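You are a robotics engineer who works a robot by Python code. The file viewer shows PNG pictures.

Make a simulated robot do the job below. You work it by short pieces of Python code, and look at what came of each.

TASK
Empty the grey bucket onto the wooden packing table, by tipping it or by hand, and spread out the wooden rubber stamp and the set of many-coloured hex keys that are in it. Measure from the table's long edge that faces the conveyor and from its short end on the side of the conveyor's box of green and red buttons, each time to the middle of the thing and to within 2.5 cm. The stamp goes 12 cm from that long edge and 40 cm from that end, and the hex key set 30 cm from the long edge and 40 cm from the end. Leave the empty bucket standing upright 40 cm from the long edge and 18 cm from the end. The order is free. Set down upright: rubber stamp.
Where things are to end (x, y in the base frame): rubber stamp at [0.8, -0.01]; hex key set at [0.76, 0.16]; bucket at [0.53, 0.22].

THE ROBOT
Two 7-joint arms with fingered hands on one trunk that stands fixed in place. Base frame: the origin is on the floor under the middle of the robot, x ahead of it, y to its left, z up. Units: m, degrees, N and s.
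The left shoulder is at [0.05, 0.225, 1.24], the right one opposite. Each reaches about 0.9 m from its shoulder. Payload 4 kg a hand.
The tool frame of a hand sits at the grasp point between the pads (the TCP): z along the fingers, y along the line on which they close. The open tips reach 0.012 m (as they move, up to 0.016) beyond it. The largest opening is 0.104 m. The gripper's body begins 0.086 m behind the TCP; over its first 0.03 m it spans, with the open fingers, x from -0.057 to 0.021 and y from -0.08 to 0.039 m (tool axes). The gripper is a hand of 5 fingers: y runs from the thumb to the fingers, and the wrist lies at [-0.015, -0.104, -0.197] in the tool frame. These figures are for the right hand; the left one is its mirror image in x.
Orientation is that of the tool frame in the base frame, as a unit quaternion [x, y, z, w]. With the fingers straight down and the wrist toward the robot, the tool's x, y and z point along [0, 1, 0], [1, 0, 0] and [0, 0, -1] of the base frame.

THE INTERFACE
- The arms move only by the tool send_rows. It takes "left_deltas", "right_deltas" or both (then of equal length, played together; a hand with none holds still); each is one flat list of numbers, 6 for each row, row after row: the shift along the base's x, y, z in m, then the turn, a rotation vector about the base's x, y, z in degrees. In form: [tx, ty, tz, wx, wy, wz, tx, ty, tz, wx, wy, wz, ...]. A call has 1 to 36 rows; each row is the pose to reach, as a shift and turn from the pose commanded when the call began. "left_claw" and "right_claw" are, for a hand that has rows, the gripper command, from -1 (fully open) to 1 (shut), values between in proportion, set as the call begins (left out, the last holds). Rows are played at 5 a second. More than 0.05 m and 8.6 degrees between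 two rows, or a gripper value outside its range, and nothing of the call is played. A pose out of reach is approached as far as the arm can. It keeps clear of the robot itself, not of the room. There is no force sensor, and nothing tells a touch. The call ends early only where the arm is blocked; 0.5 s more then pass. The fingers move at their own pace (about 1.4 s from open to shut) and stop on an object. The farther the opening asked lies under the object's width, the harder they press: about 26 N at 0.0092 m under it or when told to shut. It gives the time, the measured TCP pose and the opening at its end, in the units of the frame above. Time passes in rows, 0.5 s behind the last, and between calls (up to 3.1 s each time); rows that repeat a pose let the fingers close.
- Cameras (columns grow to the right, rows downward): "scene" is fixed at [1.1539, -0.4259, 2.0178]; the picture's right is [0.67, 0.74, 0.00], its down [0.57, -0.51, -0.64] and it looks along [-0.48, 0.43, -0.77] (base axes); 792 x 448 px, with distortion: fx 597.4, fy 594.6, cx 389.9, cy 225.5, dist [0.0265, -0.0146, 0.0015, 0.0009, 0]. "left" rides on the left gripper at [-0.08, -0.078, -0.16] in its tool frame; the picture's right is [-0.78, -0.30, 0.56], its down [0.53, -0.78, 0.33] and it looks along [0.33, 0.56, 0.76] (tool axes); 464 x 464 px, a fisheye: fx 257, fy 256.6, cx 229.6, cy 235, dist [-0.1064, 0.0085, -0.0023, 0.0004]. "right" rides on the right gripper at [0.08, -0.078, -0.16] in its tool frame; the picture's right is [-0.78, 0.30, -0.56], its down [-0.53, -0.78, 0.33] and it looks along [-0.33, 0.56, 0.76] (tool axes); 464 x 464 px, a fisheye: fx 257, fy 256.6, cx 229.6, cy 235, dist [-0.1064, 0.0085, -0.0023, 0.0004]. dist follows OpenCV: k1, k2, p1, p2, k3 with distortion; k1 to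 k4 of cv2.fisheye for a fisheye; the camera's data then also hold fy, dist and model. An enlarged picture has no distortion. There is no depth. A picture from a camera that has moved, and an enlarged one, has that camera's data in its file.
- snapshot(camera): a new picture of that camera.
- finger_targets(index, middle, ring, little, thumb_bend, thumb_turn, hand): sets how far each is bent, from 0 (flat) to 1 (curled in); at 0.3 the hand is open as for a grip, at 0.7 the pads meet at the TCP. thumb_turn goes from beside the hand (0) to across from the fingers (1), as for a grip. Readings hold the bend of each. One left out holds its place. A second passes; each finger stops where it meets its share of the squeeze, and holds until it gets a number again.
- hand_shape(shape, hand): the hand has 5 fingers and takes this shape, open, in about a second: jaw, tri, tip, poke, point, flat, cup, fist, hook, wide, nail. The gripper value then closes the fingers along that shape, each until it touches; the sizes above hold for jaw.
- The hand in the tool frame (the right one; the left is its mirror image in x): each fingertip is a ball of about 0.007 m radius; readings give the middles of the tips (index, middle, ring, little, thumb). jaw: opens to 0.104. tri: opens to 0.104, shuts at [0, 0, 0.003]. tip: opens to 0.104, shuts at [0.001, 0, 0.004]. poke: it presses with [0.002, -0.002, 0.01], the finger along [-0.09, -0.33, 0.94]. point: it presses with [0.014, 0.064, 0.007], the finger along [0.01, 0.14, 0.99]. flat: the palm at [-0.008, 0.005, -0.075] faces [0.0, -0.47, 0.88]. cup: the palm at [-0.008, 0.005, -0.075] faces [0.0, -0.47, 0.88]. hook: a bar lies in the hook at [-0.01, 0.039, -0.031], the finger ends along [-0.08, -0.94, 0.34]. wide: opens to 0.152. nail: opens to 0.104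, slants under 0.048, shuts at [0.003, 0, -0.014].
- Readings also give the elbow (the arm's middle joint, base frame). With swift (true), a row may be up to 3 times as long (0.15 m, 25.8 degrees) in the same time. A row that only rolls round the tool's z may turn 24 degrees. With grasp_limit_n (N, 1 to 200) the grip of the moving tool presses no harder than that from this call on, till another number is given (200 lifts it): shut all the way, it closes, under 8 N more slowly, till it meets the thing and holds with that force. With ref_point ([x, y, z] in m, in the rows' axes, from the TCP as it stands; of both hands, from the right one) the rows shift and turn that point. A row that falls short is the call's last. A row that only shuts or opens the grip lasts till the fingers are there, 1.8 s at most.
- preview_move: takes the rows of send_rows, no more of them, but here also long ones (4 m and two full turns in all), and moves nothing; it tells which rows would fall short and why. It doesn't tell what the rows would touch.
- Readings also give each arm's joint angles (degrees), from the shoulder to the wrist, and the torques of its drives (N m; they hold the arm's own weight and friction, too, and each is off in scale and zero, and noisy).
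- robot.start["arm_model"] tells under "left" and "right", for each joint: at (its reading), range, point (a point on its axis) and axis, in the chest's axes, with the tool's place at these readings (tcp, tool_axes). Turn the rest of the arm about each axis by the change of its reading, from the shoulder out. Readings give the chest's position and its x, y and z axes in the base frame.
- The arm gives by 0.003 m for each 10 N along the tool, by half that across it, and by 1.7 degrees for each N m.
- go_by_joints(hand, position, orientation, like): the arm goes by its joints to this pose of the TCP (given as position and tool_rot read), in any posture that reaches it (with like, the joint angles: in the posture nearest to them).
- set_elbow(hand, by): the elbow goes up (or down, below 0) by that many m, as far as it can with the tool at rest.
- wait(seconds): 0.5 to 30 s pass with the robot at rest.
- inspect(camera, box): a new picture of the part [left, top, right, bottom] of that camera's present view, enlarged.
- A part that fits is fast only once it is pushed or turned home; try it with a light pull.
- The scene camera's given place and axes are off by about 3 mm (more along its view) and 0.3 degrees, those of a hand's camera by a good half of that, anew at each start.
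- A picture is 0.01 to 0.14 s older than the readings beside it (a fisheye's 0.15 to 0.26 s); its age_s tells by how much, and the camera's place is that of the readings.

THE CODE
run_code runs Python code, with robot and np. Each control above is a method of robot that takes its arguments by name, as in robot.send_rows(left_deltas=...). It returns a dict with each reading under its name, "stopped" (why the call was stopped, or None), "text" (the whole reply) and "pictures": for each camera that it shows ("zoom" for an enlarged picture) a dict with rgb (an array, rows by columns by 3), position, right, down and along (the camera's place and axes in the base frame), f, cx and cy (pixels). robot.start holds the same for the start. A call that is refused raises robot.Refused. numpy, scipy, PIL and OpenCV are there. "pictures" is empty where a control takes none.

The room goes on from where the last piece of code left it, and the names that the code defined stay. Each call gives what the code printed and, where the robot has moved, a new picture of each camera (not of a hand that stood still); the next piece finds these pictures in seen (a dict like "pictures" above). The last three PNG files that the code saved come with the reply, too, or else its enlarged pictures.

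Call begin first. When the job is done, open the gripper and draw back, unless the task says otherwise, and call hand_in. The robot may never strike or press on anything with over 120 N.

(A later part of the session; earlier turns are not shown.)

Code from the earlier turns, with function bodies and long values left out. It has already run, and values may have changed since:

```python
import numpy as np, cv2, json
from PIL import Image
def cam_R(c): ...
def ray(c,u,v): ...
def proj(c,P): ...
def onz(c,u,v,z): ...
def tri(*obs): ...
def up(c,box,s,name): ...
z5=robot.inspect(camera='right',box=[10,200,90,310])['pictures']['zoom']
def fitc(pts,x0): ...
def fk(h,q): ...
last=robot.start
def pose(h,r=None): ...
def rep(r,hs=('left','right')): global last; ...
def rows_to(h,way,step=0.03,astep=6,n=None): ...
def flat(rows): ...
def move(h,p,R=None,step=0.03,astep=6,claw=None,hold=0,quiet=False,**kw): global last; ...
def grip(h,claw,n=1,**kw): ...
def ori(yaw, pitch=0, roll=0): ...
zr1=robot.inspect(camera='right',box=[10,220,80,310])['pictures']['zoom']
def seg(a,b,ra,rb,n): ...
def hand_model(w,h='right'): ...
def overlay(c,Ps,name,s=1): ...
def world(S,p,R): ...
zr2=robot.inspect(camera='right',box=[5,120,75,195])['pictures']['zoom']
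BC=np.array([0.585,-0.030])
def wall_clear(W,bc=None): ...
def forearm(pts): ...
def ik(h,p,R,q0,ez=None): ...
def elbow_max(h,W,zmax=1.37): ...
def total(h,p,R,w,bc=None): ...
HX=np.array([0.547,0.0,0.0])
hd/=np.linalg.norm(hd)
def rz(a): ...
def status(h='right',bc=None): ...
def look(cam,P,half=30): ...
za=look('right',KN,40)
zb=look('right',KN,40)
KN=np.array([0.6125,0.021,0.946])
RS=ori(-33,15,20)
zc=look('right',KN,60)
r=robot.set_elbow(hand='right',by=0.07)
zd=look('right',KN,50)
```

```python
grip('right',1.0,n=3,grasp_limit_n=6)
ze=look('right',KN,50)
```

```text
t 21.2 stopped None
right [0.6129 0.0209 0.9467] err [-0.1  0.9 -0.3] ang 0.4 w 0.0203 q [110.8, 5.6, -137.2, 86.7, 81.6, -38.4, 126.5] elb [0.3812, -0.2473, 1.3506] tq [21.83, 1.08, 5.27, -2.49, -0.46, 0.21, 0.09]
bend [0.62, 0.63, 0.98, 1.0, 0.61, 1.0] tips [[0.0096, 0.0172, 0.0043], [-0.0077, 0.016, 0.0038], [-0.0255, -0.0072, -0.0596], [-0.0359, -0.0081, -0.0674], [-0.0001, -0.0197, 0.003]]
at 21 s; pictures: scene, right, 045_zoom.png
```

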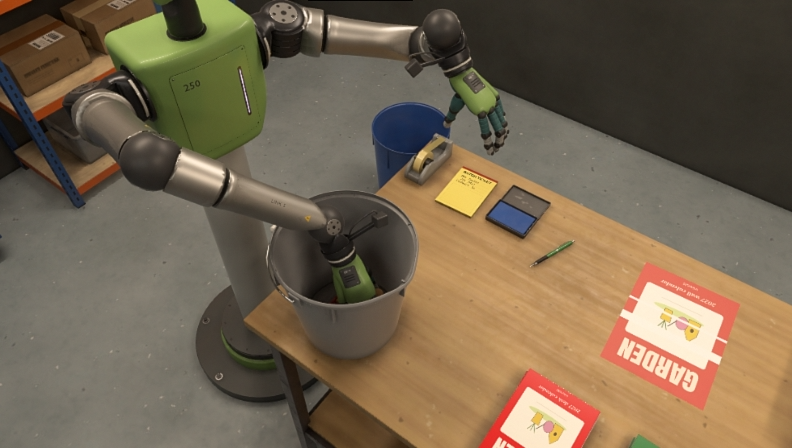

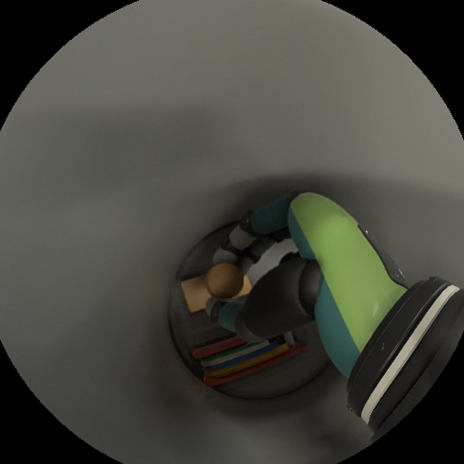

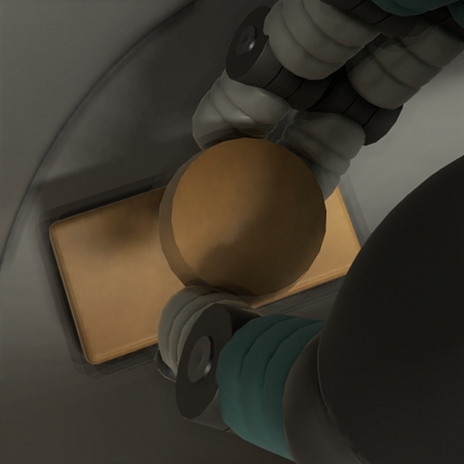

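```python
PG=pose('right')
move('right',[0.612,0.018,0.99],step=0.008); status()
zf=look('right',pose('right')[0],50)
```

```text
t 22.8 stopped None
right [0.6133 0.0165 0.9914] err [ 1.3 -1.5  1.4] ang 0.4 w 0.0205 q [109.0, 12.7, -125.3, 88.6, 79.5, -49.3, 120.4] elb [0.379, -0.2889, 1.3394] tq [21.78, 0.44, 6.31, -2.36, -0.43, 0.27, 0.12]
clear hand 0.031 [ 0.01    0.0417 -0.034   0.01  ] fore 0.036
at 23 s; pictures: scene, right, 049_zoom.png
```

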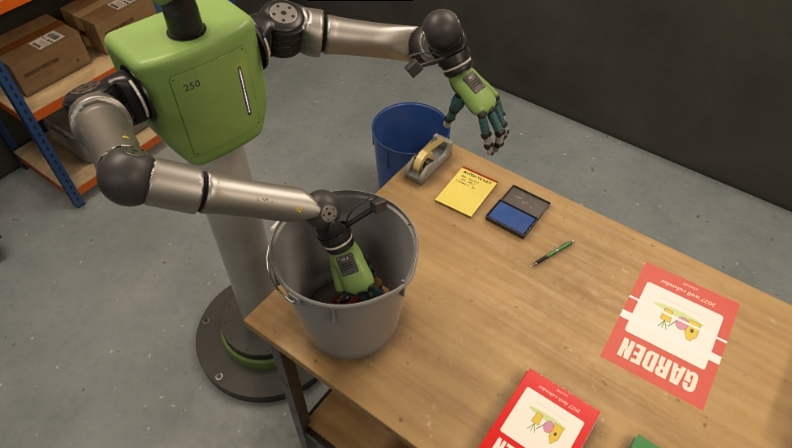

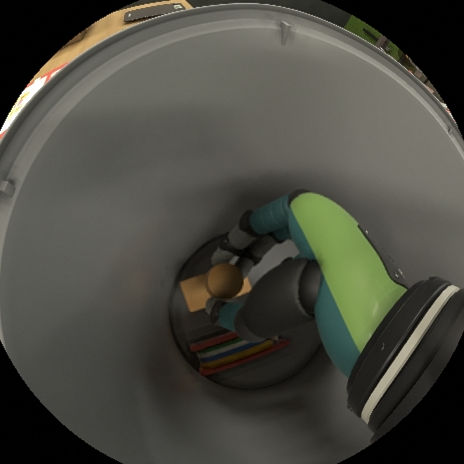

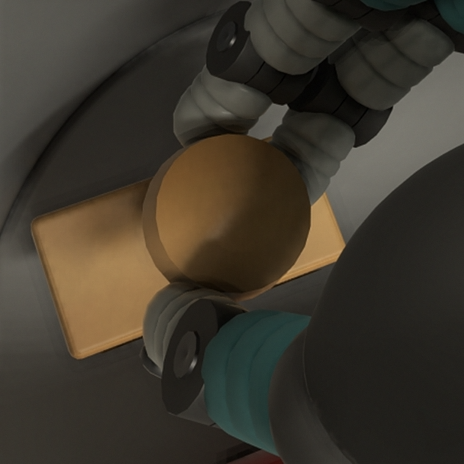

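```python
move('right',[0.605,0.012,1.10],step=0.02,quiet=True); status()
move('right',[0.60,0.01,1.26],step=0.025); status()
def out_clear(W,bc=None):
    bc=BC if bc is None else bc
    r=np.hypot(W[:,0]-bc[0],W[:,1]-bc[1]); z=W[:,2]; P=np.c_[r,z]
    poly=[(0.106,0.878),(0.128,1.06),(0.16,1.08),(0.16,1.12),(0.142,1.146),(0,1.146)]
    d=np.full(len(W),9.)
    for a,b in zip(poly[:-1],poly[1:]):
        a=np.array(a);b=np.array(b);t=np.clip((P-a)@(b-a)/((b-a)@(b-a)),0,1)
        d=np.minimum(d,np.linalg.norm(P-(a+t[:,None]*(b-a)),axis=1))
    ins=(z<1.146)&(r<np.interp(z,[0.878,1.06,1.08,1.12,1.146],[0.106,0.128,0.16,0.16,0.142]))
    return np.where(ins,-d,d)-W[:,3]
qn=np.array(last['right_joint angles'])
for T in ([0.46,0.25],[0.50,0.25],[0.55,0.25]):
    for dy in (0,20,40,60,80):
        p=np.array(T+[0.942]); R=rz(dy)@RS
        o=[]
        for ez in (1.2,1.3):
            q,e,pts=ik('right',p,R,qn,ez)
            o.append((q.round(0),round(e,3),pts[3].round(2),out_clear(forearm(pts)).min().round(3)))
        print(T,dy,out_clear(world(hand_model(0.05),p,R)).min().round(3),*o[0],*o[1])
```

```text
clear hand 0.050 [ 0.01    0.0416 -0.034   0.01  ] fore 0.126
t 26.3 stopped None
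right [0.5989 0.0113 1.2591] err [-1.1  1.3 -0.9] ang 0.3 w 0.0197 q [128.1, 16.8, -109.1, 81.0, 103.5, -72.3, 98.6] elb [0.3212, -0.3067, 1.4426] tq [20.32, 1.45, 6.42, -3.24, -0.52, 0.54, 0.21]
clear hand 0.125 [0.009  0.0173 0.004  0.0075] fore 0.268
[0.46, 0.25] 0 0.1 [  84.  -14. -101.   81.   56.  -81.  138.] 0.0 [ 0.38 -0.12  1.2 ] 0.026 [ 102.  -20. -118.   81.   75.  -63.  146.] 0.0 [ 0.37 -0.09  1.3 ] 0.072
[0.46, 0.25] 20 0.076 [  84.   -9. -100.   83.   56.  -70.  118.] 0.0 [ 0.39 -0.15  1.2 ] 0.015 [ 102.  -15. -119.   83.   73.  -52.  127.] 0.0 [ 0.38 -0.11  1.3 ] 0.052
[0.46, 0.25] 40 0.046 [  84.   -6. -100.   82.   63.  -59.   94.] 0.0 [ 0.39 -0.17  1.2 ] -0.0 [ 102.  -13. -120.   82.   80.  -40.  102.] 0.0 [ 0.38 -0.13  1.3 ] 0.031
[0.46, 0.25] 60 0.02 [ 84.  -6. -99.  76.  77. -52.  64.] 0.0 [ 0.39 -0.17  1.2 ] -0.016 [ 102.  -13. -123.   76.  102.  -32.   64.] 0.0 [ 0.38 -0.13  1.3 ] 0.011
[0.46, 0.25] 80 0.007 [ 84.  -8. -99.  67.  95. -51.  30.] 0.0 [ 0.39 -0.16  1.2 ] -0.026 [ 102.  -16. -127.   67.  136.  -32.   16.] 0.0 [ 0.38 -0.11  1.3 ] 0.001
[0.5, 0.25] 0 0.078 [  84.  -14. -100.   74.   57.  -77.  132.] 0.0 [ 0.38 -0.12  1.2 ] 0.015 [ 101.  -20. -120.   74.   78.  -60.  139.] 0.0 [ 0.37 -0.09  1.29] 0.055
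[0.5, 0.25] 20 0.052 [  84.  -10. -100.   76.   59.  -66.  111.] 0.0 [ 0.39 -0.15  1.2 ] 0.0 [ 102.  -16. -122.   76.   80.  -47.  120.] 0.0 [ 0.38 -0.11  1.3 ] 0.036
[0.5, 0.25] 40 0.023 [ 84.  -7. -99.  73.  67. -56.  86.] 0.0 [ 0.39 -0.16  1.2 ] -0.016 [ 102.  -14. -124.   73.   90.  -36.   91.] 0.0 [ 0.38 -0.12  1.3 ] 0.013
[0.5, 0.25] 60 0.001 [ 84.  -7. -99.  67.  83. -51.  54.] 0.0 [ 0.39 -0.16  1.2 ] -0.029 [ 102.  -15. -128.   67.  119.  -30.   48.] 0.0 [ 0.38 -0.12  1.3 ] -0.003
[0.5, 0.25] 80 -0.006 [ 84. -11. -99.  56. 102. -52.  19.] 0.0 [ 0.39 -0.14  1.2 ] -0.033 [ 102.  -20. -134.   56.  154.  -36.    1.] 0.0 [ 0.37 -0.09  1.29] -0.011
[0.55, 0.25] 0 0.056 [  84.  -16. -100.   63.   59.  -72.  123.] 0.0 [ 0.38 -0.11  1.2 ] 0.001 [  97.  -20. -119.   63.   79.  -59.  129.] 0.0 [ 0.37 -0.09  1.27] 0.029
[0.55, 0.25] 20 0.028 [  84.  -11. -100.   64.   63.  -62.  102.] 0.0 [ 0.39 -0.14  1.2 ] -0.016 [ 103.  -20. -128.   64.   93.  -41.  107.] 0.0 [ 0.37 -0.09  1.3 ] 0.018
[0.55, 0.25] 40 0.001 [ 84. -10. -99.  61.  74. -54.  74.] 0.0 [ 0.39 -0.15  1.2 ] -0.029 [ 103.  -19. -132.   61.  112.  -32.   73.] 0.0 [ 0.37 -0.1   1.3 ] -0.003
[0.55, 0.25] 60 -0.013 [  84.  -12. -100.   52.   92.  -50.   40.] 0.0 [ 0.39 -0.14  1.2 ] -0.033 [ 101.  -20. -135.   52.  141.  -33.   27.] 0.0 [ 0.37 -0.09  1.29] -0.019
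[0.55, 0.25] 80 -0.013 [  84.  -18. -102.   36.  113.  -56.    4.] 0.0 [ 0.37 -0.1   1.2 ] -0.033 [  90.  -20. -119.   36.  136.  -50.   -1.] 0.0 [ 0.37 -0.09  1.23] -0.029
at 26 s; pictures: scene, right
```

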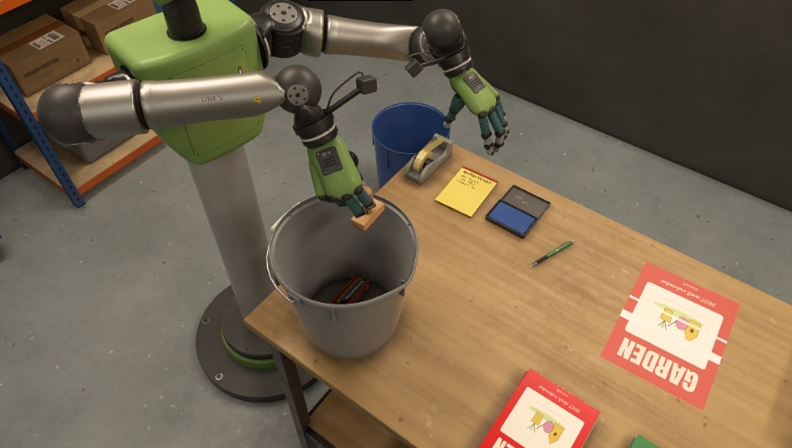

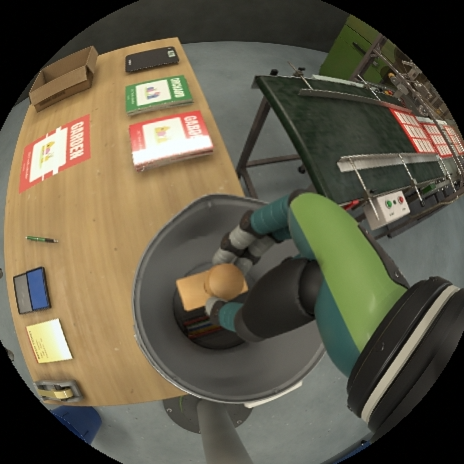

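```python
rows,end=rows_to('left',[([0.60,0.50,1.19],ori(-55))])
print(robot.preview_move(left_deltas=flat(rows))['text'][:200])
move('left',[0.60,0.50,1.19],ori(-55))
RP=rz(10)@RS
rows,end=rows_to('right',[([0.47,0.24,1.25],RP),([0.47,0.24,1.0],RP)])
print(robot.preview_move(right_deltas=flat(rows))['text'][:200])
move('right',[0.47,0.24,1.25],RP,step=0.025)
def status_out(h='right',bc=None):
    p,R=pose(h); _,_,pts=fk(h,last[h+'_joint angles'])
    S=hand_model(last[h+'_gripper_width'],h); c=out_clear(world(S,p,R),bc)
    print('clear hand %.3f'%c.min(),S[c.argmin()],'fore %.3f'%out_clear(forearm(pts),bc).min())
move('right',[0.47,0.24,1.08],RP,step=0.025); status_out()
```

```text
every row is in reach
left fingertips at the last pose, as now bent (base frame): [[0.628, 0.45, 1.187], [0.643, 0.459, 1.186], [0.657, 0.468, 1.19], [0.668, 0.479, 1.209], [0.566, 0.549, 1.189]]
t 29.0 stopped None
left [0.6009 0.5006 1.1898] err [ 0.9  0.6 -0.2] ang 0.3 w 0.1035 q [83.2, 50.1, -32.8, 46.3, 82.7, -105.7, -58.6] elb [0.2825, 0.4877, 1.2288] tq [13.47, 1.08, 4.18, 4.27, 0.28, 0.62, 0.12]
every row is in reach
right fingertips at the last pose, as now bent (base frame): [[0.489, 0.245, 0.996], [0.481, 0.231, 0.99], [0.464, 0.194, 1.052], [0.46, 0.181, 1.053], [0.451, 0.248, 1.003]]
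t 31.6 stopped None
right [0.4697 0.2416 1.2507] err [-0.3  1.6  0.7] ang 0.3 w 0.0197 q [124.3, -9.9, -93.2, 73.6, 97.9, -79.5, 112.2] elb [0.3323, -0.144, 1.4323] tq [17.84, 6.68, 6.4, -3.36, -0.56, 0.4, 0.07]
t 33.4 stopped None
right [0.4699 0.2408 1.0801] err [-0.1  0.8  0.1] ang 0.2 w 0.0197 q [99.9, -8.9, -93.2, 84.8, 71.4, -79.9, 123.7] elb [0.3883, -0.1513, 1.2979] tq [19.53, 1.76, 7.15, -1.21, -0.66, 0.26, 0.08]
clear hand 0.051 [-0.043  0.018 -0.074  0.015] fore 0.109
at 33 s; pictures: scene, right, left
```

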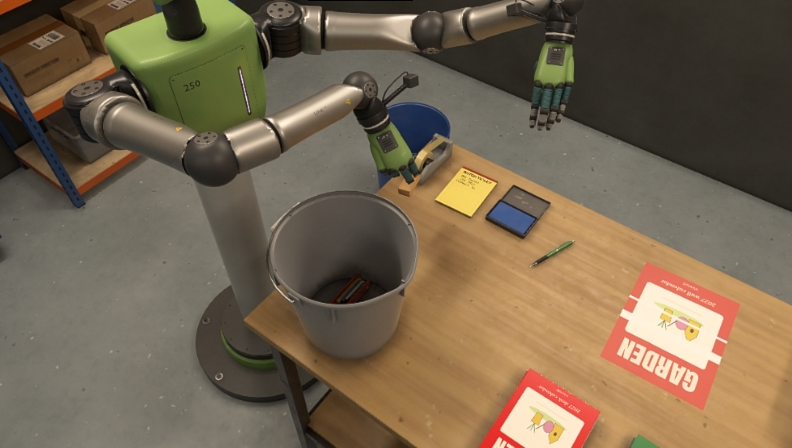

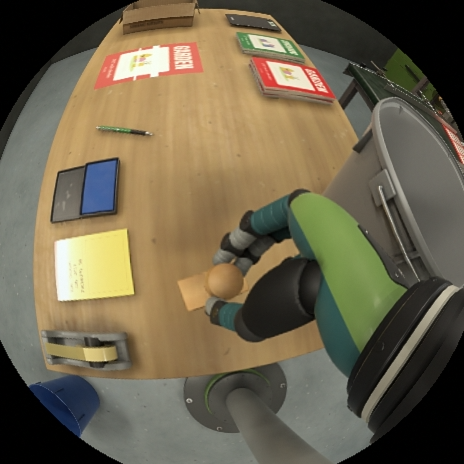

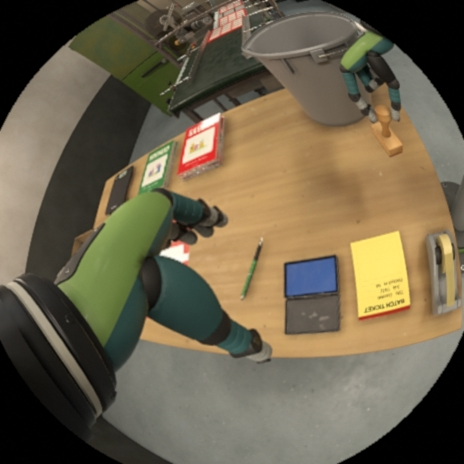

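```python
move('right',[0.47,0.24,0.97],RP,step=0.02); status_out()
P=pose('right')[0]-[0,0,0.025]
g1=look('right',P,50); g2=look('left',P,35); g3=look('scene',P,35)
```

```text
t 35.0 stopped None
right [0.4695 0.2407 0.9701] err [-0.5  0.7  0.1] ang 0.2 w 0.0197 q [81.0, -8.9, -92.8, 83.9, 52.6, -81.2, 123.2] elb [0.3894, -0.1486, 1.1851] tq [18.83, -1.85, 7.13, 0.83, -0.66, 0.19, 0.24]
clear hand 0.070 [-0.0402 -0.0135 -0.098   0.016 ] fore 0.017
at 35 s; pictures: scene, right, 062_zoom.png, 064_zoom.png, 066_zoom.png
```

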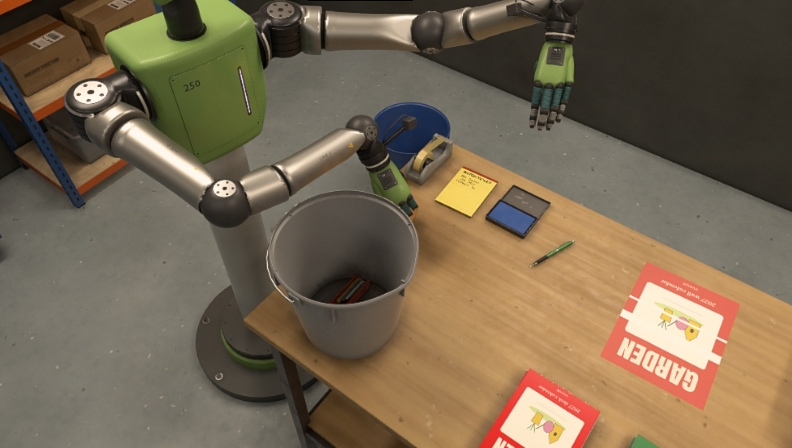

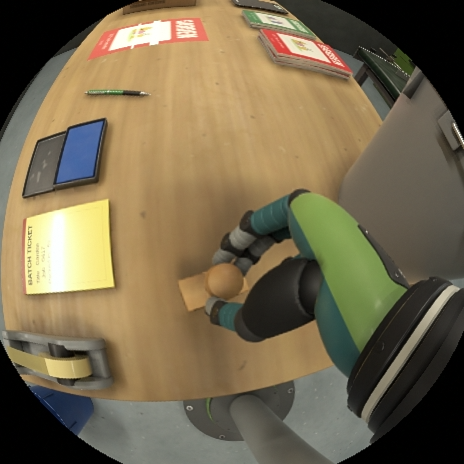

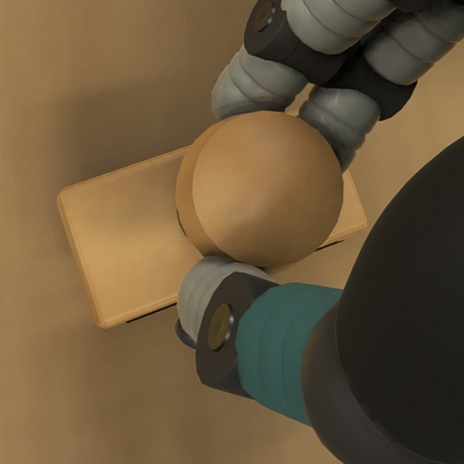

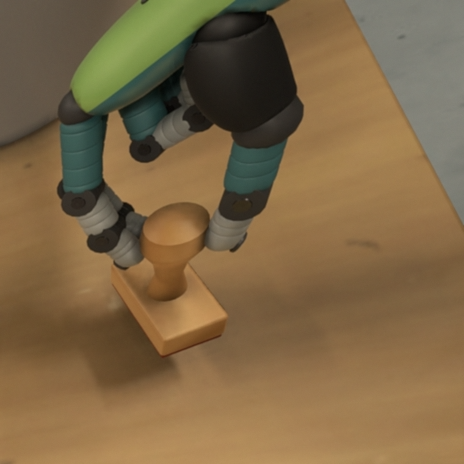

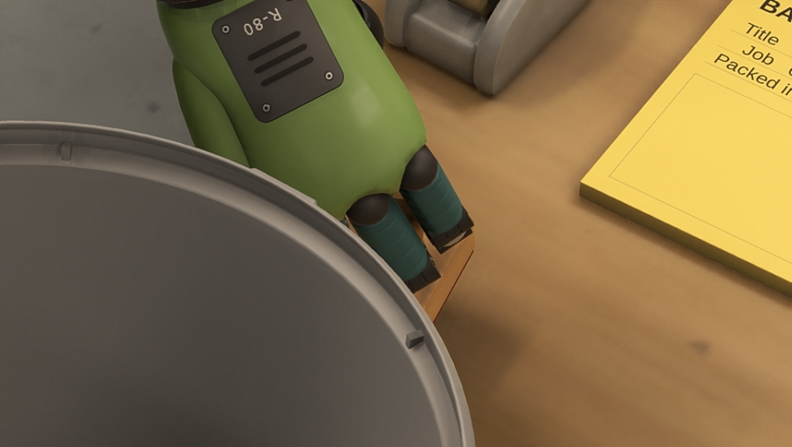

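```python
a,ea=tri((g1,61,192),(g2,165,339),(g3,472,232)); b,eb=tri((g1,101,326),(g2,226,315)); k,ek=tri((g1,268,188),(g2,176,224))
print(a,ea,b,eb,k,ek)
def onvert(c,u,v,P):
    o,d=ray(c,u,v); t=((P[:2]-o[:2])@d[:2])/(d[:2]@d[:2]); return o+d*t
print('bottom',onvert(g2,163,357,a),onvert(g3,474,252,a))
print('pad corner',tri((g3,581,181),(seen['right'],114,287),(robot.snapshot(camera='left')['pictures']['left'],399,232)))
for z in (0.915,0.92,0.925,0.93): print(z,onz(g1,368,222,z),np.linalg.norm(onz(g1,368,222,z)-b),onz(g2,112,267,z),np.linalg.norm(onz(g2,112,267,z)-a))
r=robot.set_elbow(hand='right',by=0.12); rep(r,('right',)); status_out()
```

```text
[0.4746 0.2738 0.9249] [0.0032, 0.0032, 0.0025] [0.4479 0.2659 0.935 ] [0.0008, 0.0008] [0.4707 0.2412 0.9845] [0.0006, 0.0006]
bottom [0.4735 0.2739 0.9111] [0.4761 0.2752 0.9098]
pad corner (array([0.463 , 0.349 , 0.8878]), [0.0013, 0.0018, 0.0011])
0.915 [0.473  0.2069 0.915 ] 0.06721233149134015 [0.4979 0.2113 0.915 ] 0.06746357200889087
0.92 [0.4725 0.2081 0.92  ] 0.06457532210670751 [0.4978 0.2148 0.92  ] 0.06361259349666855
0.925 [0.472  0.2094 0.925 ] 0.0622585869123644 [0.4977 0.2183 0.925 ] 0.060137018561711345
0.93 [0.4714 0.2106 0.93  ] 0.060299052744798534 [0.4977 0.2218 0.93  ] 0.05710543230338464
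t 36.3 stopped None
right [0.4695 0.2403 0.9701] err [-0.5  0.3  0.1] ang 0.3 w 0.0197 q [103.1, -14.2, -114.9, 84.0, 74.2, -60.1, 134.4] elb [0.3778, -0.1221, 1.3072] tq [18.61, 3.06, 6.55, -2.22, -0.54, -0.03, 0.07]
clear hand 0.070 [-0.0402 -0.0135 -0.098   0.016 ] fore 0.066
at 36 s; pictures: scene
```

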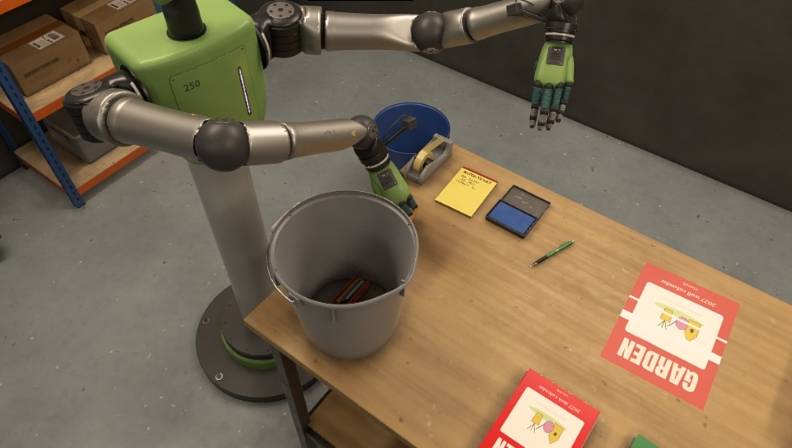

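```python
def sheet(ims,name='a.png'):
    H=max(i.shape[0] for i in ims)
    Image.fromarray(np.hstack([np.pad(i,((0,H-i.shape[0]),(0,0),(0,0))) for i in ims])).save(name)
A=[];B=[]
for z in (0.946,0.942,0.939):
    move('right',[0.47,0.24,z],step=0.006,hold=1)
    A.append(robot.inspect(camera='right',box=[170,240,270,340])['pictures']['zoom']['rgb'])
    B.append(look('left',np.array([0.47,0.245,0.91]),25)['rgb'])
sheet(A,'a.png'); sheet(B,'b.png')
```

```text
t 37.6 stopped None
right [0.4712 0.2413 0.9453] err [ 1.2  1.3 -0.7] ang 0.3 w 0.0197 q [94.4, -12.4, -110.3, 83.0, 65.8, -65.5, 132.6] elb [0.3872, -0.1302, 1.2609] tq [19.16, 0.92, 6.92, -0.82, -0.62, 0.17, 0.28]
t 38.2 stopped None
right [0.4701 0.2397 0.9424] err [ 0.1 -0.3  0.4] ang 0.3 w 0.0198 q [92.8, -12.0, -109.2, 82.8, 64.2, -66.6, 132.1] elb [0.3906, -0.1327, 1.2485] tq [17.72, 0.44, 6.09, -0.64, -0.56, 0.09, 0.17]
t 38.8 stopped None
right [0.4696 0.2418 0.9408] err [-0.4  1.8  1.8] ang 0.1 w 0.0198 q [91.7, -11.9, -108.7, 82.5, 63.2, -67.1, 131.8] elb [0.3873, -0.1379, 1.2425] tq [18.2, 0.83, 6.4, -1.16, -0.47, -0.07, 0.02]
at 39 s; pictures: scene, right, a.png, b.png
```

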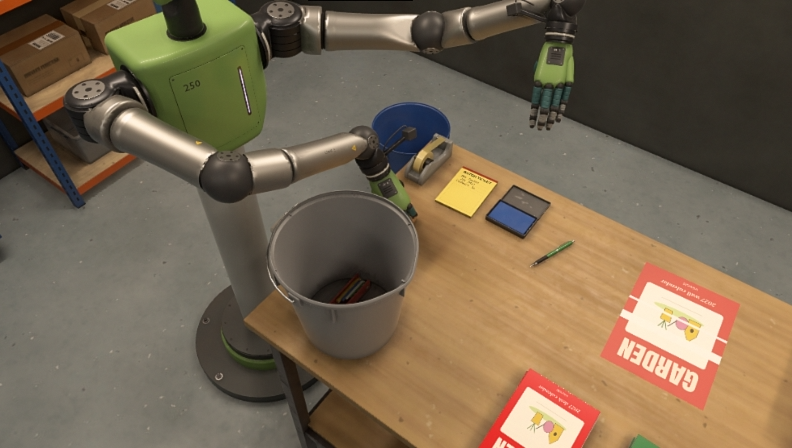

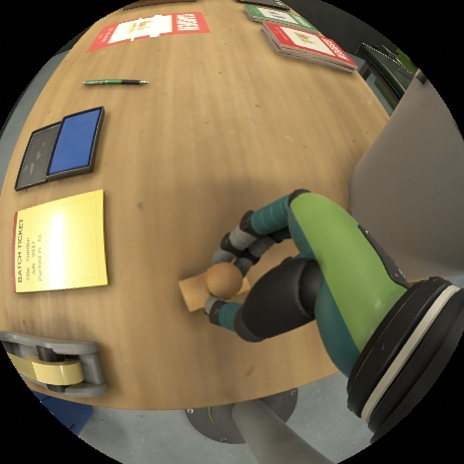

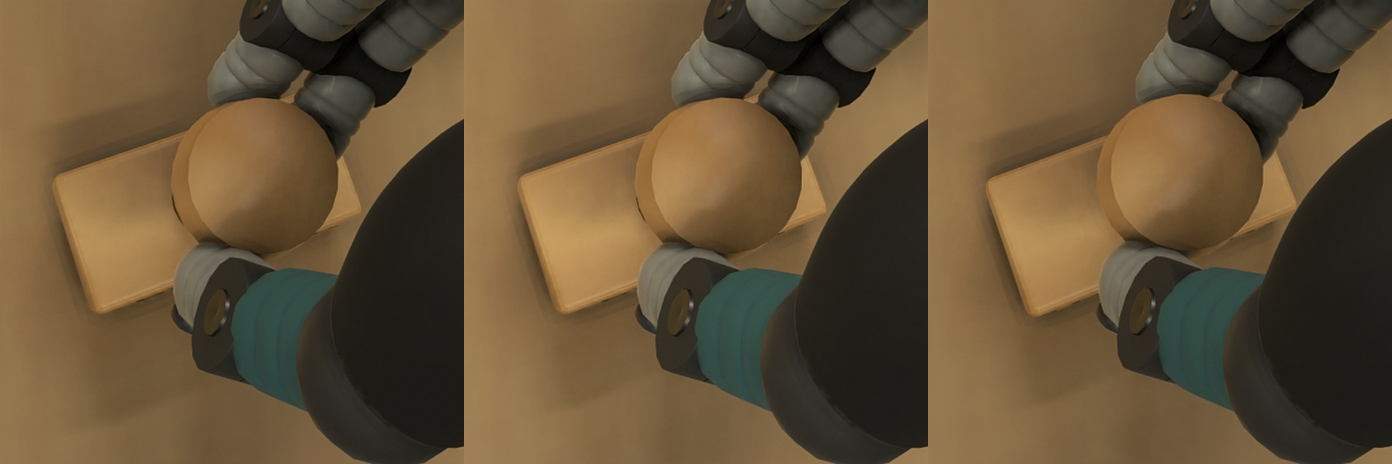

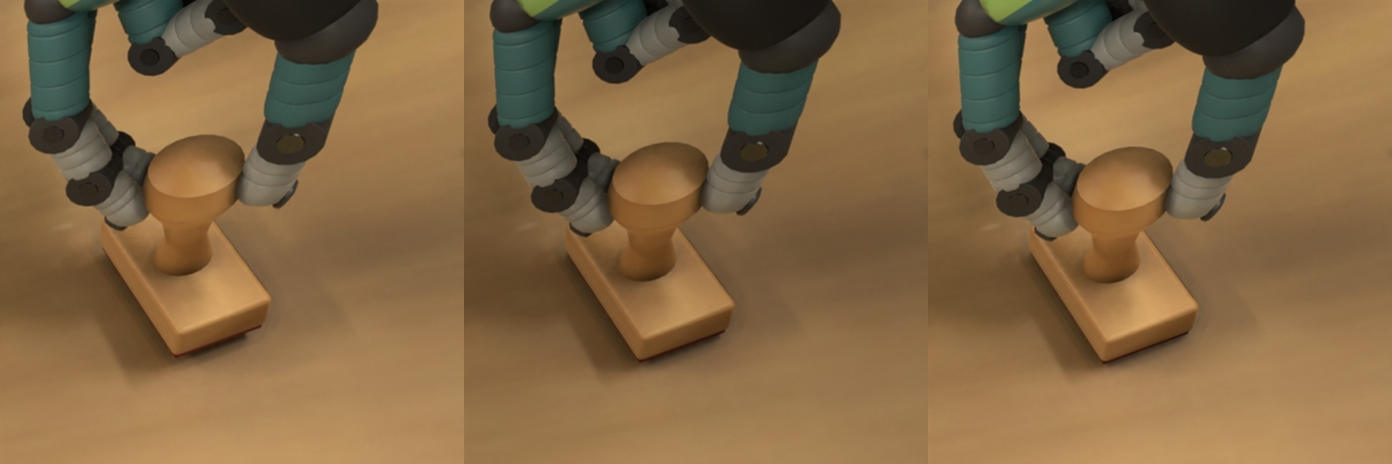

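```python
grip('right',0.45,n=2); grip('right',-0.1,n=2)
move('right',[0.468,0.24,1.02],step=0.015); status_out()
P=np.array([0.47,0.24,0.92])
g1=look('right',P,40); g2=look('left',P,25)
```

```text
t 40.3 stopped None
right [0.4697 0.2415 0.9403] err [-0.3  1.5  1.3] ang 0.3 w 0.0267 q [91.7, -11.8, -108.8, 82.5, 63.1, -67.1, 131.8] elb [0.3888, -0.1348, 1.2462] tq [18.98, -0.33, 6.96, -0.72, -0.52, 0.09, 0.1]
bend [0.58, 0.59, 0.96, 0.97, 0.6, 1.0] tips [[0.0083, 0.0221, 0.0039], [-0.0082, 0.0209, 0.0037], [-0.0249, -0.0074, -0.0574], [-0.0367, -0.0094, -0.0626], [0.0, -0.0209, 0.0026]]
t 41.4 stopped None
right [0.4697 0.2415 0.9403] err [-0.3  1.5  1.3] ang 0.1 w 0.0554 q [91.7, -11.8, -108.8, 82.5, 63.2, -67.1, 131.8] elb [0.3888, -0.1348, 1.2462] tq [19.3, -0.04, 6.88, -0.8, -0.5, 0.1, 0.15]
bend [0.47, 0.48, 0.95, 0.96, 0.49, 1.0] tips [[0.0084, 0.0359, 0.0049], [-0.0089, 0.0363, 0.0042], [-0.0244, -0.0066, -0.0552], [-0.0358, -0.0096, -0.0616], [-0.0002, -0.0356, 0.0031]]
t 43.1 stopped None
right [0.4669 0.24   1.0212] err [-1.1  0.   1.2] ang 0.1 w 0.0554 q [86.6, -8.7, -90.0, 85.7, 57.8, -84.0, 123.0] elb [0.3939, -0.1529, 1.2214] tq [18.73, -0.95, 7.07, -0.13, -0.5, 0.24, 0.01]
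clear hand 0.052 [-0.043  0.018 -0.074  0.015] fore 0.044
at 43 s; pictures: scene, right, 088_zoom.png, 090_zoom.png
```

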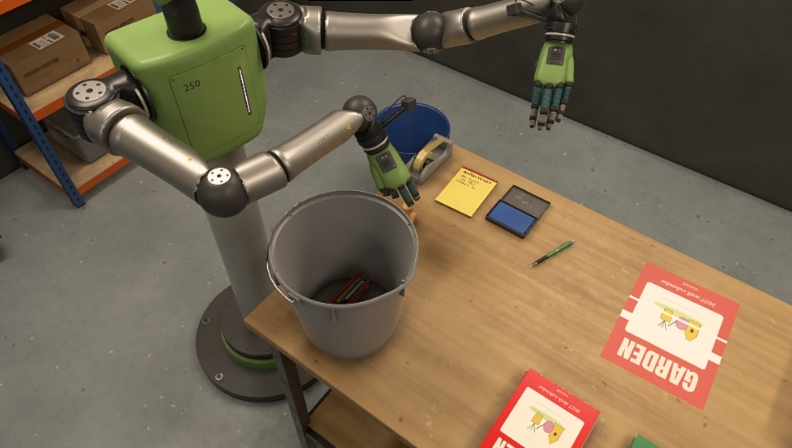

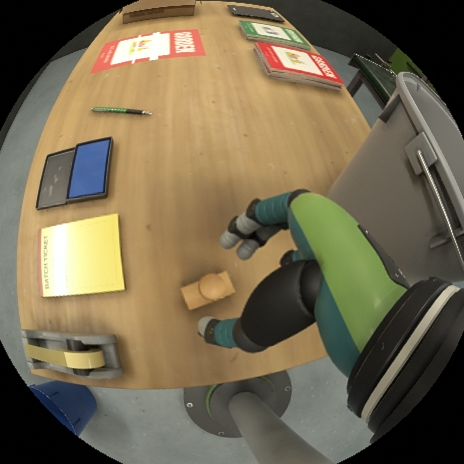

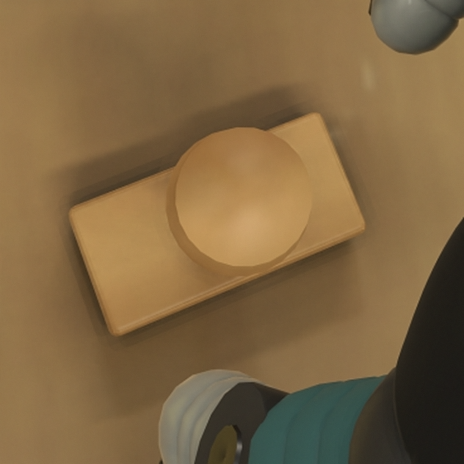

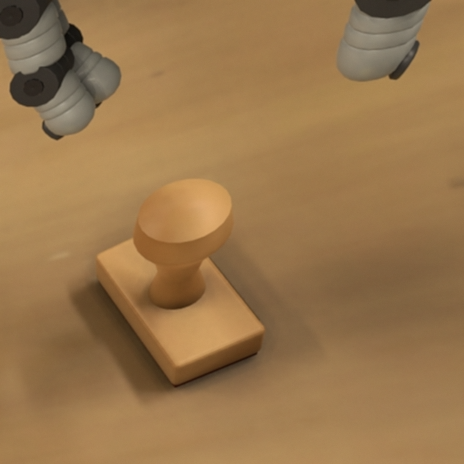

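```python
print('knob',tri((g1,244,197),(g2,184,211)))
for a,b in [((71,212),(177,369)),((114,334),(264,329)),((318,114),(97,258))]: print(tri((g1,*a),(g2,*b)))
move('right',[0.47,0.22,1.22],step=0.03,quiet=True); status_out()
move('right',[0.60,-0.05,1.20],ori(-20,10,15),step=0.03); status()
hx1=look('right',np.array([0.547,0,0.895]),45)
rng=np.random.default_rng(0)
for h,cands in (('right',[(192.5,5,-5),(192.5,8,-3)]),('left',[(192.5,12,-8)])):
  for yaw,pitch,roll in cands:
    p=HX+hd*(-0.02); p[2]=0.898; R=ori(yaw,pitch,roll)
    print(h,yaw,pitch,roll,'hand',wall_clear(world(hand_model(0.055,h),p,R)).min().round(3))
    for ez in (1.2,1.25,1.3):
      found=[]
      for t in range(8):
        q0=np.array([95,10,-110,50,rng.uniform(-150,150),rng.choice([-80,80]),rng.uniform(-150,150)])
        q,e,pts=ik(h,p,R,q0,ez)
        if e<0.002 and not any(np.abs(q-f).max()<15 for f in found):
            found.append(q); print('  ',ez,q.round(0),pts[3].round(3),wall_clear(forearm(pts)).min().round(3))
```

```text
knob (array([0.4717, 0.2433, 0.9572]), [0.0016, 0.0016])
(array([0.4716, 0.2763, 0.903 ]), [0.0015, 0.0015])
(array([0.4464, 0.2645, 0.9065]), [0.0016, 0.0016])
(array([0.4976, 0.222 , 0.9031]), [0.0015, 0.0015])
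clear hand 0.104 [-0.047  0.018 -0.028  0.01 ] fore 0.207
t 47.6 stopped None
right [ 0.5996 -0.049   1.2015] err [-0.4  1.   1.5] ang 0.4 w 0.0555 q [108.4, 28.5, -88.7, 90.5, 81.1, -82.3, 86.5] elb [0.3522, -0.3745, 1.3419] tq [20.13, -0.44, 7.19, -1.87, -0.57, 0.33, 0.13]
clear hand 0.075 [-0.047  0.018 -0.028  0.01 ] fore 0.202
right 192.5 5 -5 hand 0.008
   1.2 [  85.    1. -109.   46.  -60.   98.   29.] [ 0.398 -0.211  1.2  ] -0.028
   1.25 [  94.   -5. -136.   46.  -33.   89.   21.] [ 0.397 -0.179  1.25 ] -0.0
   1.25 [  94.   -5. -136.   46.  147.  -89. -159.] [ 0.398 -0.18   1.249] -0.0
   1.3 [  96.   -8. -144.   46.  -25.   87.   18.] [ 0.395 -0.167  1.26 ] 0.007
right 192.5 8 -3 hand 0.006
   1.2 [  84.    3. -107.   51.  -65.   96.   33.] [ 0.398 -0.222  1.2  ] -0.03
   1.2 [  84.    3. -106.   51.  115.  -96. -147.] [ 0.398 -0.222  1.2  ] -0.031
   1.25 [  94.   -2. -130.   51.  138.  -87. -154.] [ 0.399 -0.196  1.25 ] -0.002
   1.25 [  94.   -2. -130.   51.  -42.   87.   26.] [ 0.399 -0.195  1.25 ] -0.002
   1.3 [  98.   -7. -144.   51.  153.  -83. -159.] [ 0.395 -0.169  1.274] 0.013
   1.3 [  98.   -7. -144.   51.  -27.   83.   21.] [ 0.394 -0.169  1.274] 0.013
left 192.5 12 -8 hand 0.004
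   1.2 [  84.   -5. -109.   43.  118.  -93. -120.] [0.394 0.173 1.2  ] -0.032
   1.2 [  84.   -5. -109.   43.  -62.   93.   60.] [0.394 0.173 1.2  ] -0.032
   1.25 [  94.  -12. -138.   43.  -32.   84.   52.] [0.39 0.14 1.25] -0.004
   1.25 [  94.  -12. -138.   43.  148.  -84. -128.] [0.39  0.14  1.249] -0.005
   1.3 [  96.  -14. -144.   43.  155.  -82. -130.] [0.387 0.131 1.257] 0.0
   1.3 [  96.  -14. -144.   43.  -25.   82.   50.] [0.387 0.131 1.257] 0.0
at 48 s; pictures: scene, right, 095_zoom.png
```

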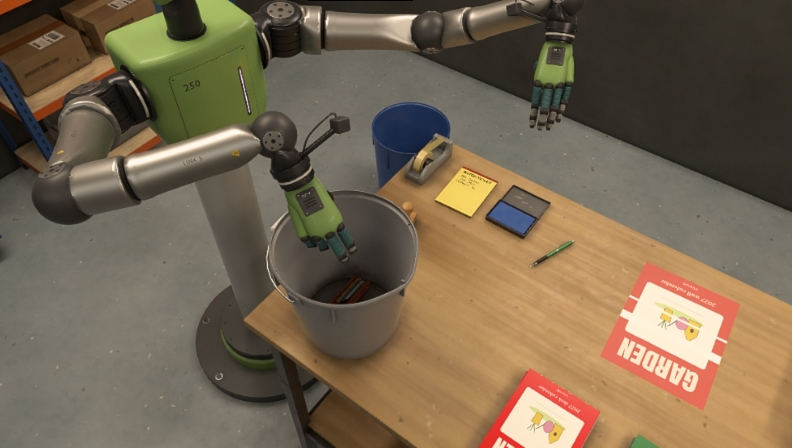

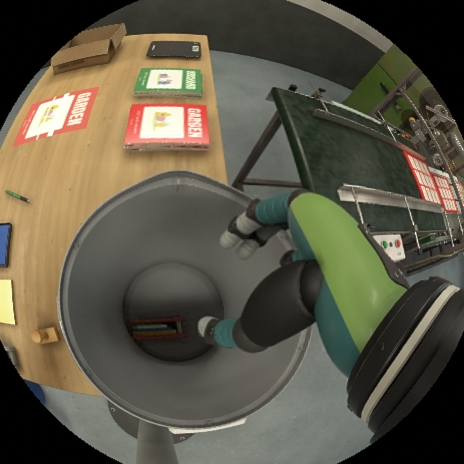

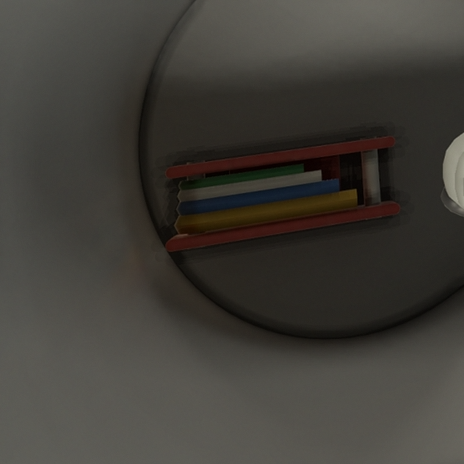

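```python
print('hex a',tri((z5,85,255),(zr1,143,249),(zr2,346/2,690/2),(hx1,169,245)))
print('hex b',tri((z5,345,325),(zr1,350,304),(zr2,385/2,858/2),(hx1,396,208)))
print('hex c',tri((z5,379,270),(zr1,379,258),(zr2,457/2,862/2),(hx1,391,143)))
print('hex d',tri((z5,144,197),(zr1,187,201),(zr2,424/2,709/2),(hx1,170,173)))
SF=np.array([0.802,-0.012,0.948]); ST=np.array([0.472,0.243,0.948])
S=hand_model(0.05,'left'); shL=np.array([0.05,0.225,1.24]); res=[]
for yaw in range(-150,31,5):
    for pitch in (-20,-15,-10,-5,0,5,10):
        for roll in range(-60,61,5):
            R=ori(yaw,pitch,roll); W=world(S,SF,R); D=np.linalg.norm(W[0,:3]-shL)
            if D>0.672: continue
            tb=(W[:,2]-W[:,3]).min()-0.88
            res.append((out_clear(W).min(),tb,D,yaw,pitch,roll))
res=np.array(res); res=res[res[:,1]>0.015]
for pitch in (-20,-15,-10,-5,0,5,10):
    x=res[res[:,4]==pitch]; x=x[np.argsort(-x[:,0])[:3]]
    for b in x:
        R=ori(*b[3:]); q,e,pts=ik('left',SF,R,np.array([70,20,-60,30,60,-60,0.]),1.2)
        print(b.round(3),q.round(0),round(e,4),pts[3].round(2),pts[5].round(2),out_clear(forearm(pts)).min().round(3))
```

```text
hex a (array([0.5211, 0.043 , 0.913 ]), [0.0014, 0.0008, 0.0015, 0.0018])
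hex b (array([ 0.5428, -0.0572,  0.9065]), [0.0019, 0.0005, 0.0017, 0.0014])
hex c (array([ 0.5727, -0.0505,  0.9101]), [0.0018, 0.0003, 0.0017, 0.0011])
hex d (array([0.5513, 0.0485, 0.9144]), [0.0008, 0.0005, 0.001, 0.0016])
[  0.016   0.04    0.666 -90.    -20.     60.   ] [  70.    9.  -84.   31.  161.  -36. -158.] 0.0001 [0.38 0.26 1.13] [0.68 0.15 1.04] 0.012
[  0.015   0.053   0.671 -90.    -20.     55.   ] [  72.    7.  -87.   27.  161.  -40. -152.] 0.0001 [0.38 0.25 1.14] [0.69 0.15 1.05] 0.007
[  0.005   0.04    0.654 -85.    -20.     60.   ] [  70.   12.  -85.   39.  161.  -26. -155.] 0.0001 [0.38 0.28 1.12] [0.67 0.14 1.04] 0.006
[  0.014   0.046   0.666 -95.    -15.     60.   ] [  72.    9.  -87.   31.  161.  -36. -157.] 0.0001 [0.38 0.26 1.13] [0.68 0.15 1.04] 0.008
[  0.009   0.054   0.671 -95.    -15.     55.   ] [  74.    7.  -91.   27.  161.  -40. -150.] 0.0001 [0.39 0.24 1.14] [0.69 0.15 1.05] 0.003
[  0.003   0.046   0.654 -90.    -15.     60.   ] [  72.   12.  -89.   39.  161.  -26. -154.] 0.0001 [0.38 0.28 1.13] [0.67 0.14 1.04] 0.0
[   0.009    0.052    0.666 -100.     -10.      60.   ] [  73.    9.  -90.   31.  161.  -36. -156.] 0.0001 [0.38 0.26 1.14] [0.68 0.15 1.05] 0.004
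[   0.003    0.054    0.671 -100.     -10.      55.   ] [  75.    6.  -94.   26.  161.  -40. -150.] 0.0001 [0.39 0.24 1.15] [0.69 0.15 1.06] -0.001
[ -0.003   0.052   0.654 -95.    -10.     60.   ] [  74.   11.  -92.   39.  161.  -26. -153.] 0.0001 [0.38 0.27 1.14] [0.67 0.14 1.05] -0.005
[   0.004    0.052    0.665 -105.      -5.      60.   ] [  75.    8.  -93.   32.  161.  -35. -156.] 0.0001 [0.39 0.26 1.15] [0.68 0.15 1.05] -0.001
[  -0.002    0.052    0.671 -105.      -5.      55.   ] [  77.    6.  -97.   26.  161.  -40. -149.] 0.0001 [0.39 0.24 1.16] [0.69 0.14 1.07] -0.004
[  -0.008    0.052    0.654 -100.      -5.      60.   ] [  75.   11.  -96.   39.  161.  -26. -152.] 0.0001 [0.39 0.27 1.15] [0.67 0.13 1.05] -0.01
[  -0.001    0.051    0.665 -110.       0.      60.   ] [  76.    8.  -96.   32.  161.  -35. -155.] 0.0001 [0.39 0.26 1.15] [0.68 0.14 1.06] -0.004
[  -0.007    0.051    0.671 -110.       0.      55.   ] [  78.    5. -100.   27.  161.  -39. -149.] 0.0001 [0.39 0.24 1.16] [0.69 0.14 1.07] -0.007
[ -0.011   0.031   0.669   5.      0.    -60.   ] [ 73.   8. -96.  29. 161. -21.  -9.] 0.0001 [0.38 0.25 1.14] [0.68 0.16 1.03] 0.013
[  -0.005    0.049    0.664 -115.       5.      60.   ] [  77.    8.  -98.   33.  161.  -34. -156.] 0.0001 [0.39 0.26 1.16] [0.68 0.14 1.06] -0.007
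[ -0.007   0.03    0.67   10.      5.    -60.   ] [ 74.   8. -99.  28. 161. -22.  -5.] 0.0001 [0.39 0.25 1.14] [0.68 0.16 1.04] 0.011
[  -0.012    0.049    0.67  -115.       5.      55.   ] [  79.    5. -103.   28.  161.  -39. -149.] 0.0001 [0.39 0.24 1.17] [0.69 0.13 1.08] -0.011
[ -0.002   0.03    0.671  15.     10.    -60.   ] [  75.    7. -101.   27.  161.  -23.   -0.] 0.0001 [0.39 0.25 1.15] [0.69 0.16 1.04] 0.009
[ -0.008   0.034   0.669  15.     10.    -55.   ] [  79.    6. -111.   29.  161.  -22.    6.] 0.0001 [0.39 0.24 1.17] [0.69 0.15 1.06] -0.001
[ -0.008   0.038   0.669  15.     10.    -50.   ] [  83.    5. -120.   29.  161.  -22.   13.] 0.0 [0.4  0.24 1.18] [0.69 0.14 1.07] -0.01
at 48 s; pictures: none, as the robot has not moved
```

```python
BF=np.array([0.533,0.218]); SH={'left':shL,'right':np.array([0.05,-0.225,1.24])}
ORIS=[(y,p,r) for y in range(-130,131,10) for p in (-15,-10,-5,0,8) for r in range(-40,41,10)]
RMS=np.array([ori(*o) for o in ORIS])
def elbows(h,W):
    sh=SH[h]; d=W-sh; D=np.linalg.norm(d); n=d/D; L1,L2=0.3505,0.3305
    a=(L1**2-L2**2+D*D)/(2*D); rad=np.sqrt(max(L1**2-a*a,0))
    upv=np.array([0,0,1.])-n*n[2]; upv/=np.linalg.norm(upv); side=np.cross(n,upv)*(1 if h=='right' else -1)
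    return sh+n*a+rad*(upv*np.cos(1.45)+side*np.sin(1.45))
def best_out(h,p,bc,w=0.05,zmin=0.89,oris=None,top=1):
    S=hand_model(w,h); res=[]
    for o,R in zip(ORIS,RMS):
        if oris and not oris(*o): continue
        wr=p+R@S[0,:3]; D=np.linalg.norm(wr-SH[h])
        if D>0.670: continue
        W=world(S,p,R)
        if (W[:,2]-W[:,3]).min()<zmin: continue
        F=np.linspace(np.r_[wr,0.04],np.r_[elbows(h,wr),0.05],10)
        res.append((out_clear(np.r_[W,F],bc).min(),D)+o)
    res.sort(reverse=True)
    return np.round(res[:top],3) if res else None
for T in [(0.72,0.10),(0.74,0.06),(0.74,0.09),(0.76,0.04),(0.76,0.07),(0.78,0.06),(0.76,0.10),(0.78,0.03)]:
    p=np.r_[T,0.948]
    print(T,best_out('left',p,BC),best_out('right',p,BF))
print('final, right',best_out('right',SF,BF,top=3))
for A2 in ([0.53,-0.07],[0.56,-0.07]):
    print(A2,'left final',best_out('left',SF,np.array(A2),top=3))
```

```text
(0.72, 0.1) [[  0.06    0.669 -40.    -10.    -40.   ]] [[  0.065   0.668  40.    -15.     40.   ]]
(0.74, 0.06) [[  0.019   0.663 -80.    -15.     10.   ]] [[  0.095   0.665  30.    -10.     40.   ]]
(0.74, 0.09) [[  0.039   0.657 -30.    -10.    -40.   ]] [[  0.067   0.658  90.    -15.    -30.   ]]
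(0.76, 0.04) [[  0.012   0.658 -90.    -15.     30.   ]] [[  0.116   0.667  30.    -15.     40.   ]]
(0.76, 0.07) [[  0.032   0.656 -80.    -15.     20.   ]] [[  0.089   0.652  90.    -15.    -40.   ]]
(0.78, 0.06) [[  0.032   0.656 -90.    -15.     40.   ]] [[  0.104   0.669  90.    -15.    -40.   ]]
(0.76, 0.1) [[  0.051   0.663 -30.    -15.    -40.   ]] [[  0.074   0.659  90.    -15.    -40.   ]]
(0.78, 0.03) [[  0.015   0.657 -90.    -15.     40.   ]] [[  0.12    0.664  90.    -15.    -40.   ]]
final, right [[  0.154   0.658  80.    -15.    -40.   ]
 [  0.152   0.664  90.     -5.    -40.   ]
 [  0.151   0.67    0.      0.     40.   ]]
[0.53, -0.07] left final [[  0.035   0.661 -80.    -15.     40.   ]
 [  0.025   0.668 -90.     -5.     40.   ]
 [  0.022   0.654  10.      0.    -40.   ]]
[0.56, -0.07] left final [[  0.019   0.661 -80.    -15.     40.   ]
 [  0.014   0.668 -90.     -5.     40.   ]
 [  0.004   0.659  20.      8.    -40.   ]]
at 48 s; pictures: none, as the robot has not moved
```

```python
T2=np.array([0.712,0.098,0.941]); T1=np.array([0.4717,0.2433,0.941])
S=hand_model(0.055,'left')
for pitch,roll in [(-5,-25),(-5,-30),(-8,-30),(0,-30)]:
    for name,p,yaws in (('T2',T2,(-30,-40,-50)),('T1',T1,(-40,-55,-70))):
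        for yaw in yaws:
            R=ori(yaw,pitch,roll); W=world(S,p,R)
            q,e,pts=ik('left',p,R,np.array([70,30,-60,60,60,-60,0.]),1.15)
            print(name,yaw,pitch,roll,out_clear(W).min().round(3),'low',(W[:,2]-W[:,3]).min().round(3),q.round(0),round(e,4),pts[5].round(2),out_clear(forearm(pts)).min().round(3))
print(best_out('right',T2,BF,top=4,oris=lambda y,p,r:abs(p)<=10 and abs(r)<=30))
```

```text
T2 -30 -5 -25 -0.004 low 0.928 [ 73.  28. -80.  56. 107. -43.  -8.] 0.0 [0.65 0.24 1.1 ] 0.078
T2 -40 -5 -25 0.013 low 0.928 [ 73.  23. -78.  45. 116. -53. -26.] 0.0 [0.68 0.25 1.1 ] 0.092
T2 -50 -5 -25 0.028 low 0.928 [ 74.  15. -69.  28. 115. -66. -42.] 0.0 [0.71 0.25 1.1 ] 0.092
T1 -40 -5 -25 0.129 low 0.928 [ 44.  70. -57. 105. 107. -46. -14.] 0.0 [0.44 0.39 1.1 ] 0.247
T1 -55 -5 -25 0.122 low 0.928 [ 53.  66. -64.  97. 118. -57. -32.] 0.0 [0.48 0.4  1.1 ] 0.239
T1 -70 -5 -25 0.118 low 0.928 [ 60.  60. -70.  89. 123. -69. -45.] 0.0 [0.52 0.39 1.1 ] 0.224
T2 -30 -5 -30 0.011 low 0.928 [ 73.  28. -82.  52. 116. -44. -13.] 0.0 [0.66 0.25 1.1 ] 0.091
T2 -40 -5 -30 0.027 low 0.928 [ 74.  21. -79.  39. 123. -56. -30.] 0.0 [0.69 0.26 1.1 ] 0.103
T2 -50 -5 -30 0.042 low 0.928 [ 75.   5. -39.   8.  90. -76. -49.] 0.0009 [0.71 0.26 1.1 ] 0.079
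T1 -40 -5 -30 0.131 low 0.928 [ 45.  70. -59. 102. 115. -47. -18.] 0.0 [0.45 0.4  1.1 ] 0.254
T1 -55 -5 -30 0.123 low 0.928 [ 55.  65. -67.  93. 123. -60. -34.] 0.0 [0.49 0.4  1.1 ] 0.244
T1 -70 -5 -30 0.118 low 0.928 [ 61.  59. -73.  85. 127. -72. -46.] 0.0 [0.53 0.39 1.1 ] 0.227
T2 -30 -8 -30 0.011 low 0.927 [ 73.  30. -83.  56. 118. -39. -13.] 0.0 [0.65 0.25 1.09] 0.09
T2 -40 -8 -30 0.028 low 0.927 [ 73.  24. -81.  43. 127. -51. -30.] 0.0 [0.68 0.26 1.09] 0.105
T2 -50 -8 -30 0.044 low 0.927 [ 74.  13. -71.  22. 123. -68. -45.] 0.0 [0.71 0.26 1.09] 0.1
T1 -40 -8 -30 0.132 low 0.927 [ 42.  71. -57. 103. 116. -44. -20.] 0.0 [0.44 0.41 1.09] 0.261
T1 -55 -8 -30 0.125 low 0.927 [ 53.  66. -66.  94. 126. -57. -36.] 0.0 [0.48 0.41 1.09] 0.252
T1 -70 -8 -30 0.12 low 0.927 [ 60.  60. -73.  85. 129. -70. -48.] 0.0 [0.52 0.4  1.09] 0.236
T2 -30 0 -30 0.013 low 0.926 [ 73.  24. -78.  46. 114. -52. -14.] 0.0 [0.68 0.25 1.1 ] 0.092
T2 -40 0 -30 0.026 low 0.926 [ 74.  16. -70.  29. 114. -65. -31.] 0.0 [0.7  0.25 1.1 ] 0.093
T2 -50 0 -30 0.039 low 0.926 [ 76.   4. -45.   7.  92. -77. -48.] 0.0123 [0.72 0.25 1.11] 0.071
T1 -40 0 -30 0.127 low 0.926 [ 50.  68. -62. 100. 113. -53. -15.] 0.0 [0.46 0.4  1.1 ] 0.243
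T1 -55 0 -30 0.119 low 0.926 [ 57.  62. -68.  92. 120. -64. -31.] 0.0 [0.5  0.39 1.1 ] 0.231
T1 -70 0 -30 0.116 low 0.926 [ 63.  56. -73.  84. 123. -76. -43.] 0.0 [0.54 0.38 1.1 ] 0.212
[[  0.045   0.656  90.    -10.    -20.   ]
 [  0.045   0.655  90.     -5.    -20.   ]
 [  0.04    0.631  90.    -10.    -30.   ]
 [  0.039   0.663  80.    -10.    -10.   ]]
at 48 s; pictures: none, as the robot has not moved
```

```python
move('right',[0.58,-0.14,1.22],quiet=True)
robot.hand_shape(shape='tri',hand='left')
RL=ori(-65,-6,-30)
rows,end=rows_to('left',[([0.472,0.26,1.08],RL),([0.4717,0.2433,0.941],RL)])
print(robot.preview_move(left_deltas=flat(rows))['text'][:200])
move('left',[0.472,0.26,1.08],RL,claw=-0.1); status_out('left')
move('left',[0.4717,0.2433,0.995],RL,step=0.02); status_out('left')
g1=look('left',np.array([0.4717,0.2433,0.95]),50)
print(proj(g1,[0.4717,0.2433,0.9572]))
```

```text
every row is in reach
left fingertips at the last pose, as now bent (base frame): [[0.491, 0.189, 0.948], [0.504, 0.194, 0.939], [0.508, 0.275, 0.972], [0.518, 0.282, 0.97], [0.443, 0.295, 0.935]]
t 52.3 stopped None
left [0.4697 0.2614 1.0817] err [-2.3  1.4  1.7] ang 0.3 w 0.0565 q [46.2, 52.2, -25.2, 91.6, 111.3, -95.4, -20.6] elb [0.2212, 0.4953, 1.0973] tq [11.71, 4.75, 6.43, 2.73, 0.48, 0.65, 0.08]
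clear hand 0.096 [-0.01    0.0518 -0.034   0.01  ] fore 0.276
t 53.8 stopped None
left [0.4721 0.2434 0.9958] err [0.4 0.1 0.8] ang 0.3 w 0.0565 q [37.7, 49.8, -26.8, 91.0, 106.4, -89.0, -27.3] elb [0.2066, 0.4893, 1.0665] tq [11.57, 5.67, 6.35, 3.18, 0.47, 0.66, 0.13]
clear hand 0.090 [-0.01    0.0518 -0.034   0.01  ] fore 0.239
[[227.2214 197.2895]]
at 54 s; pictures: scene, right, left, 103_zoom.png
```

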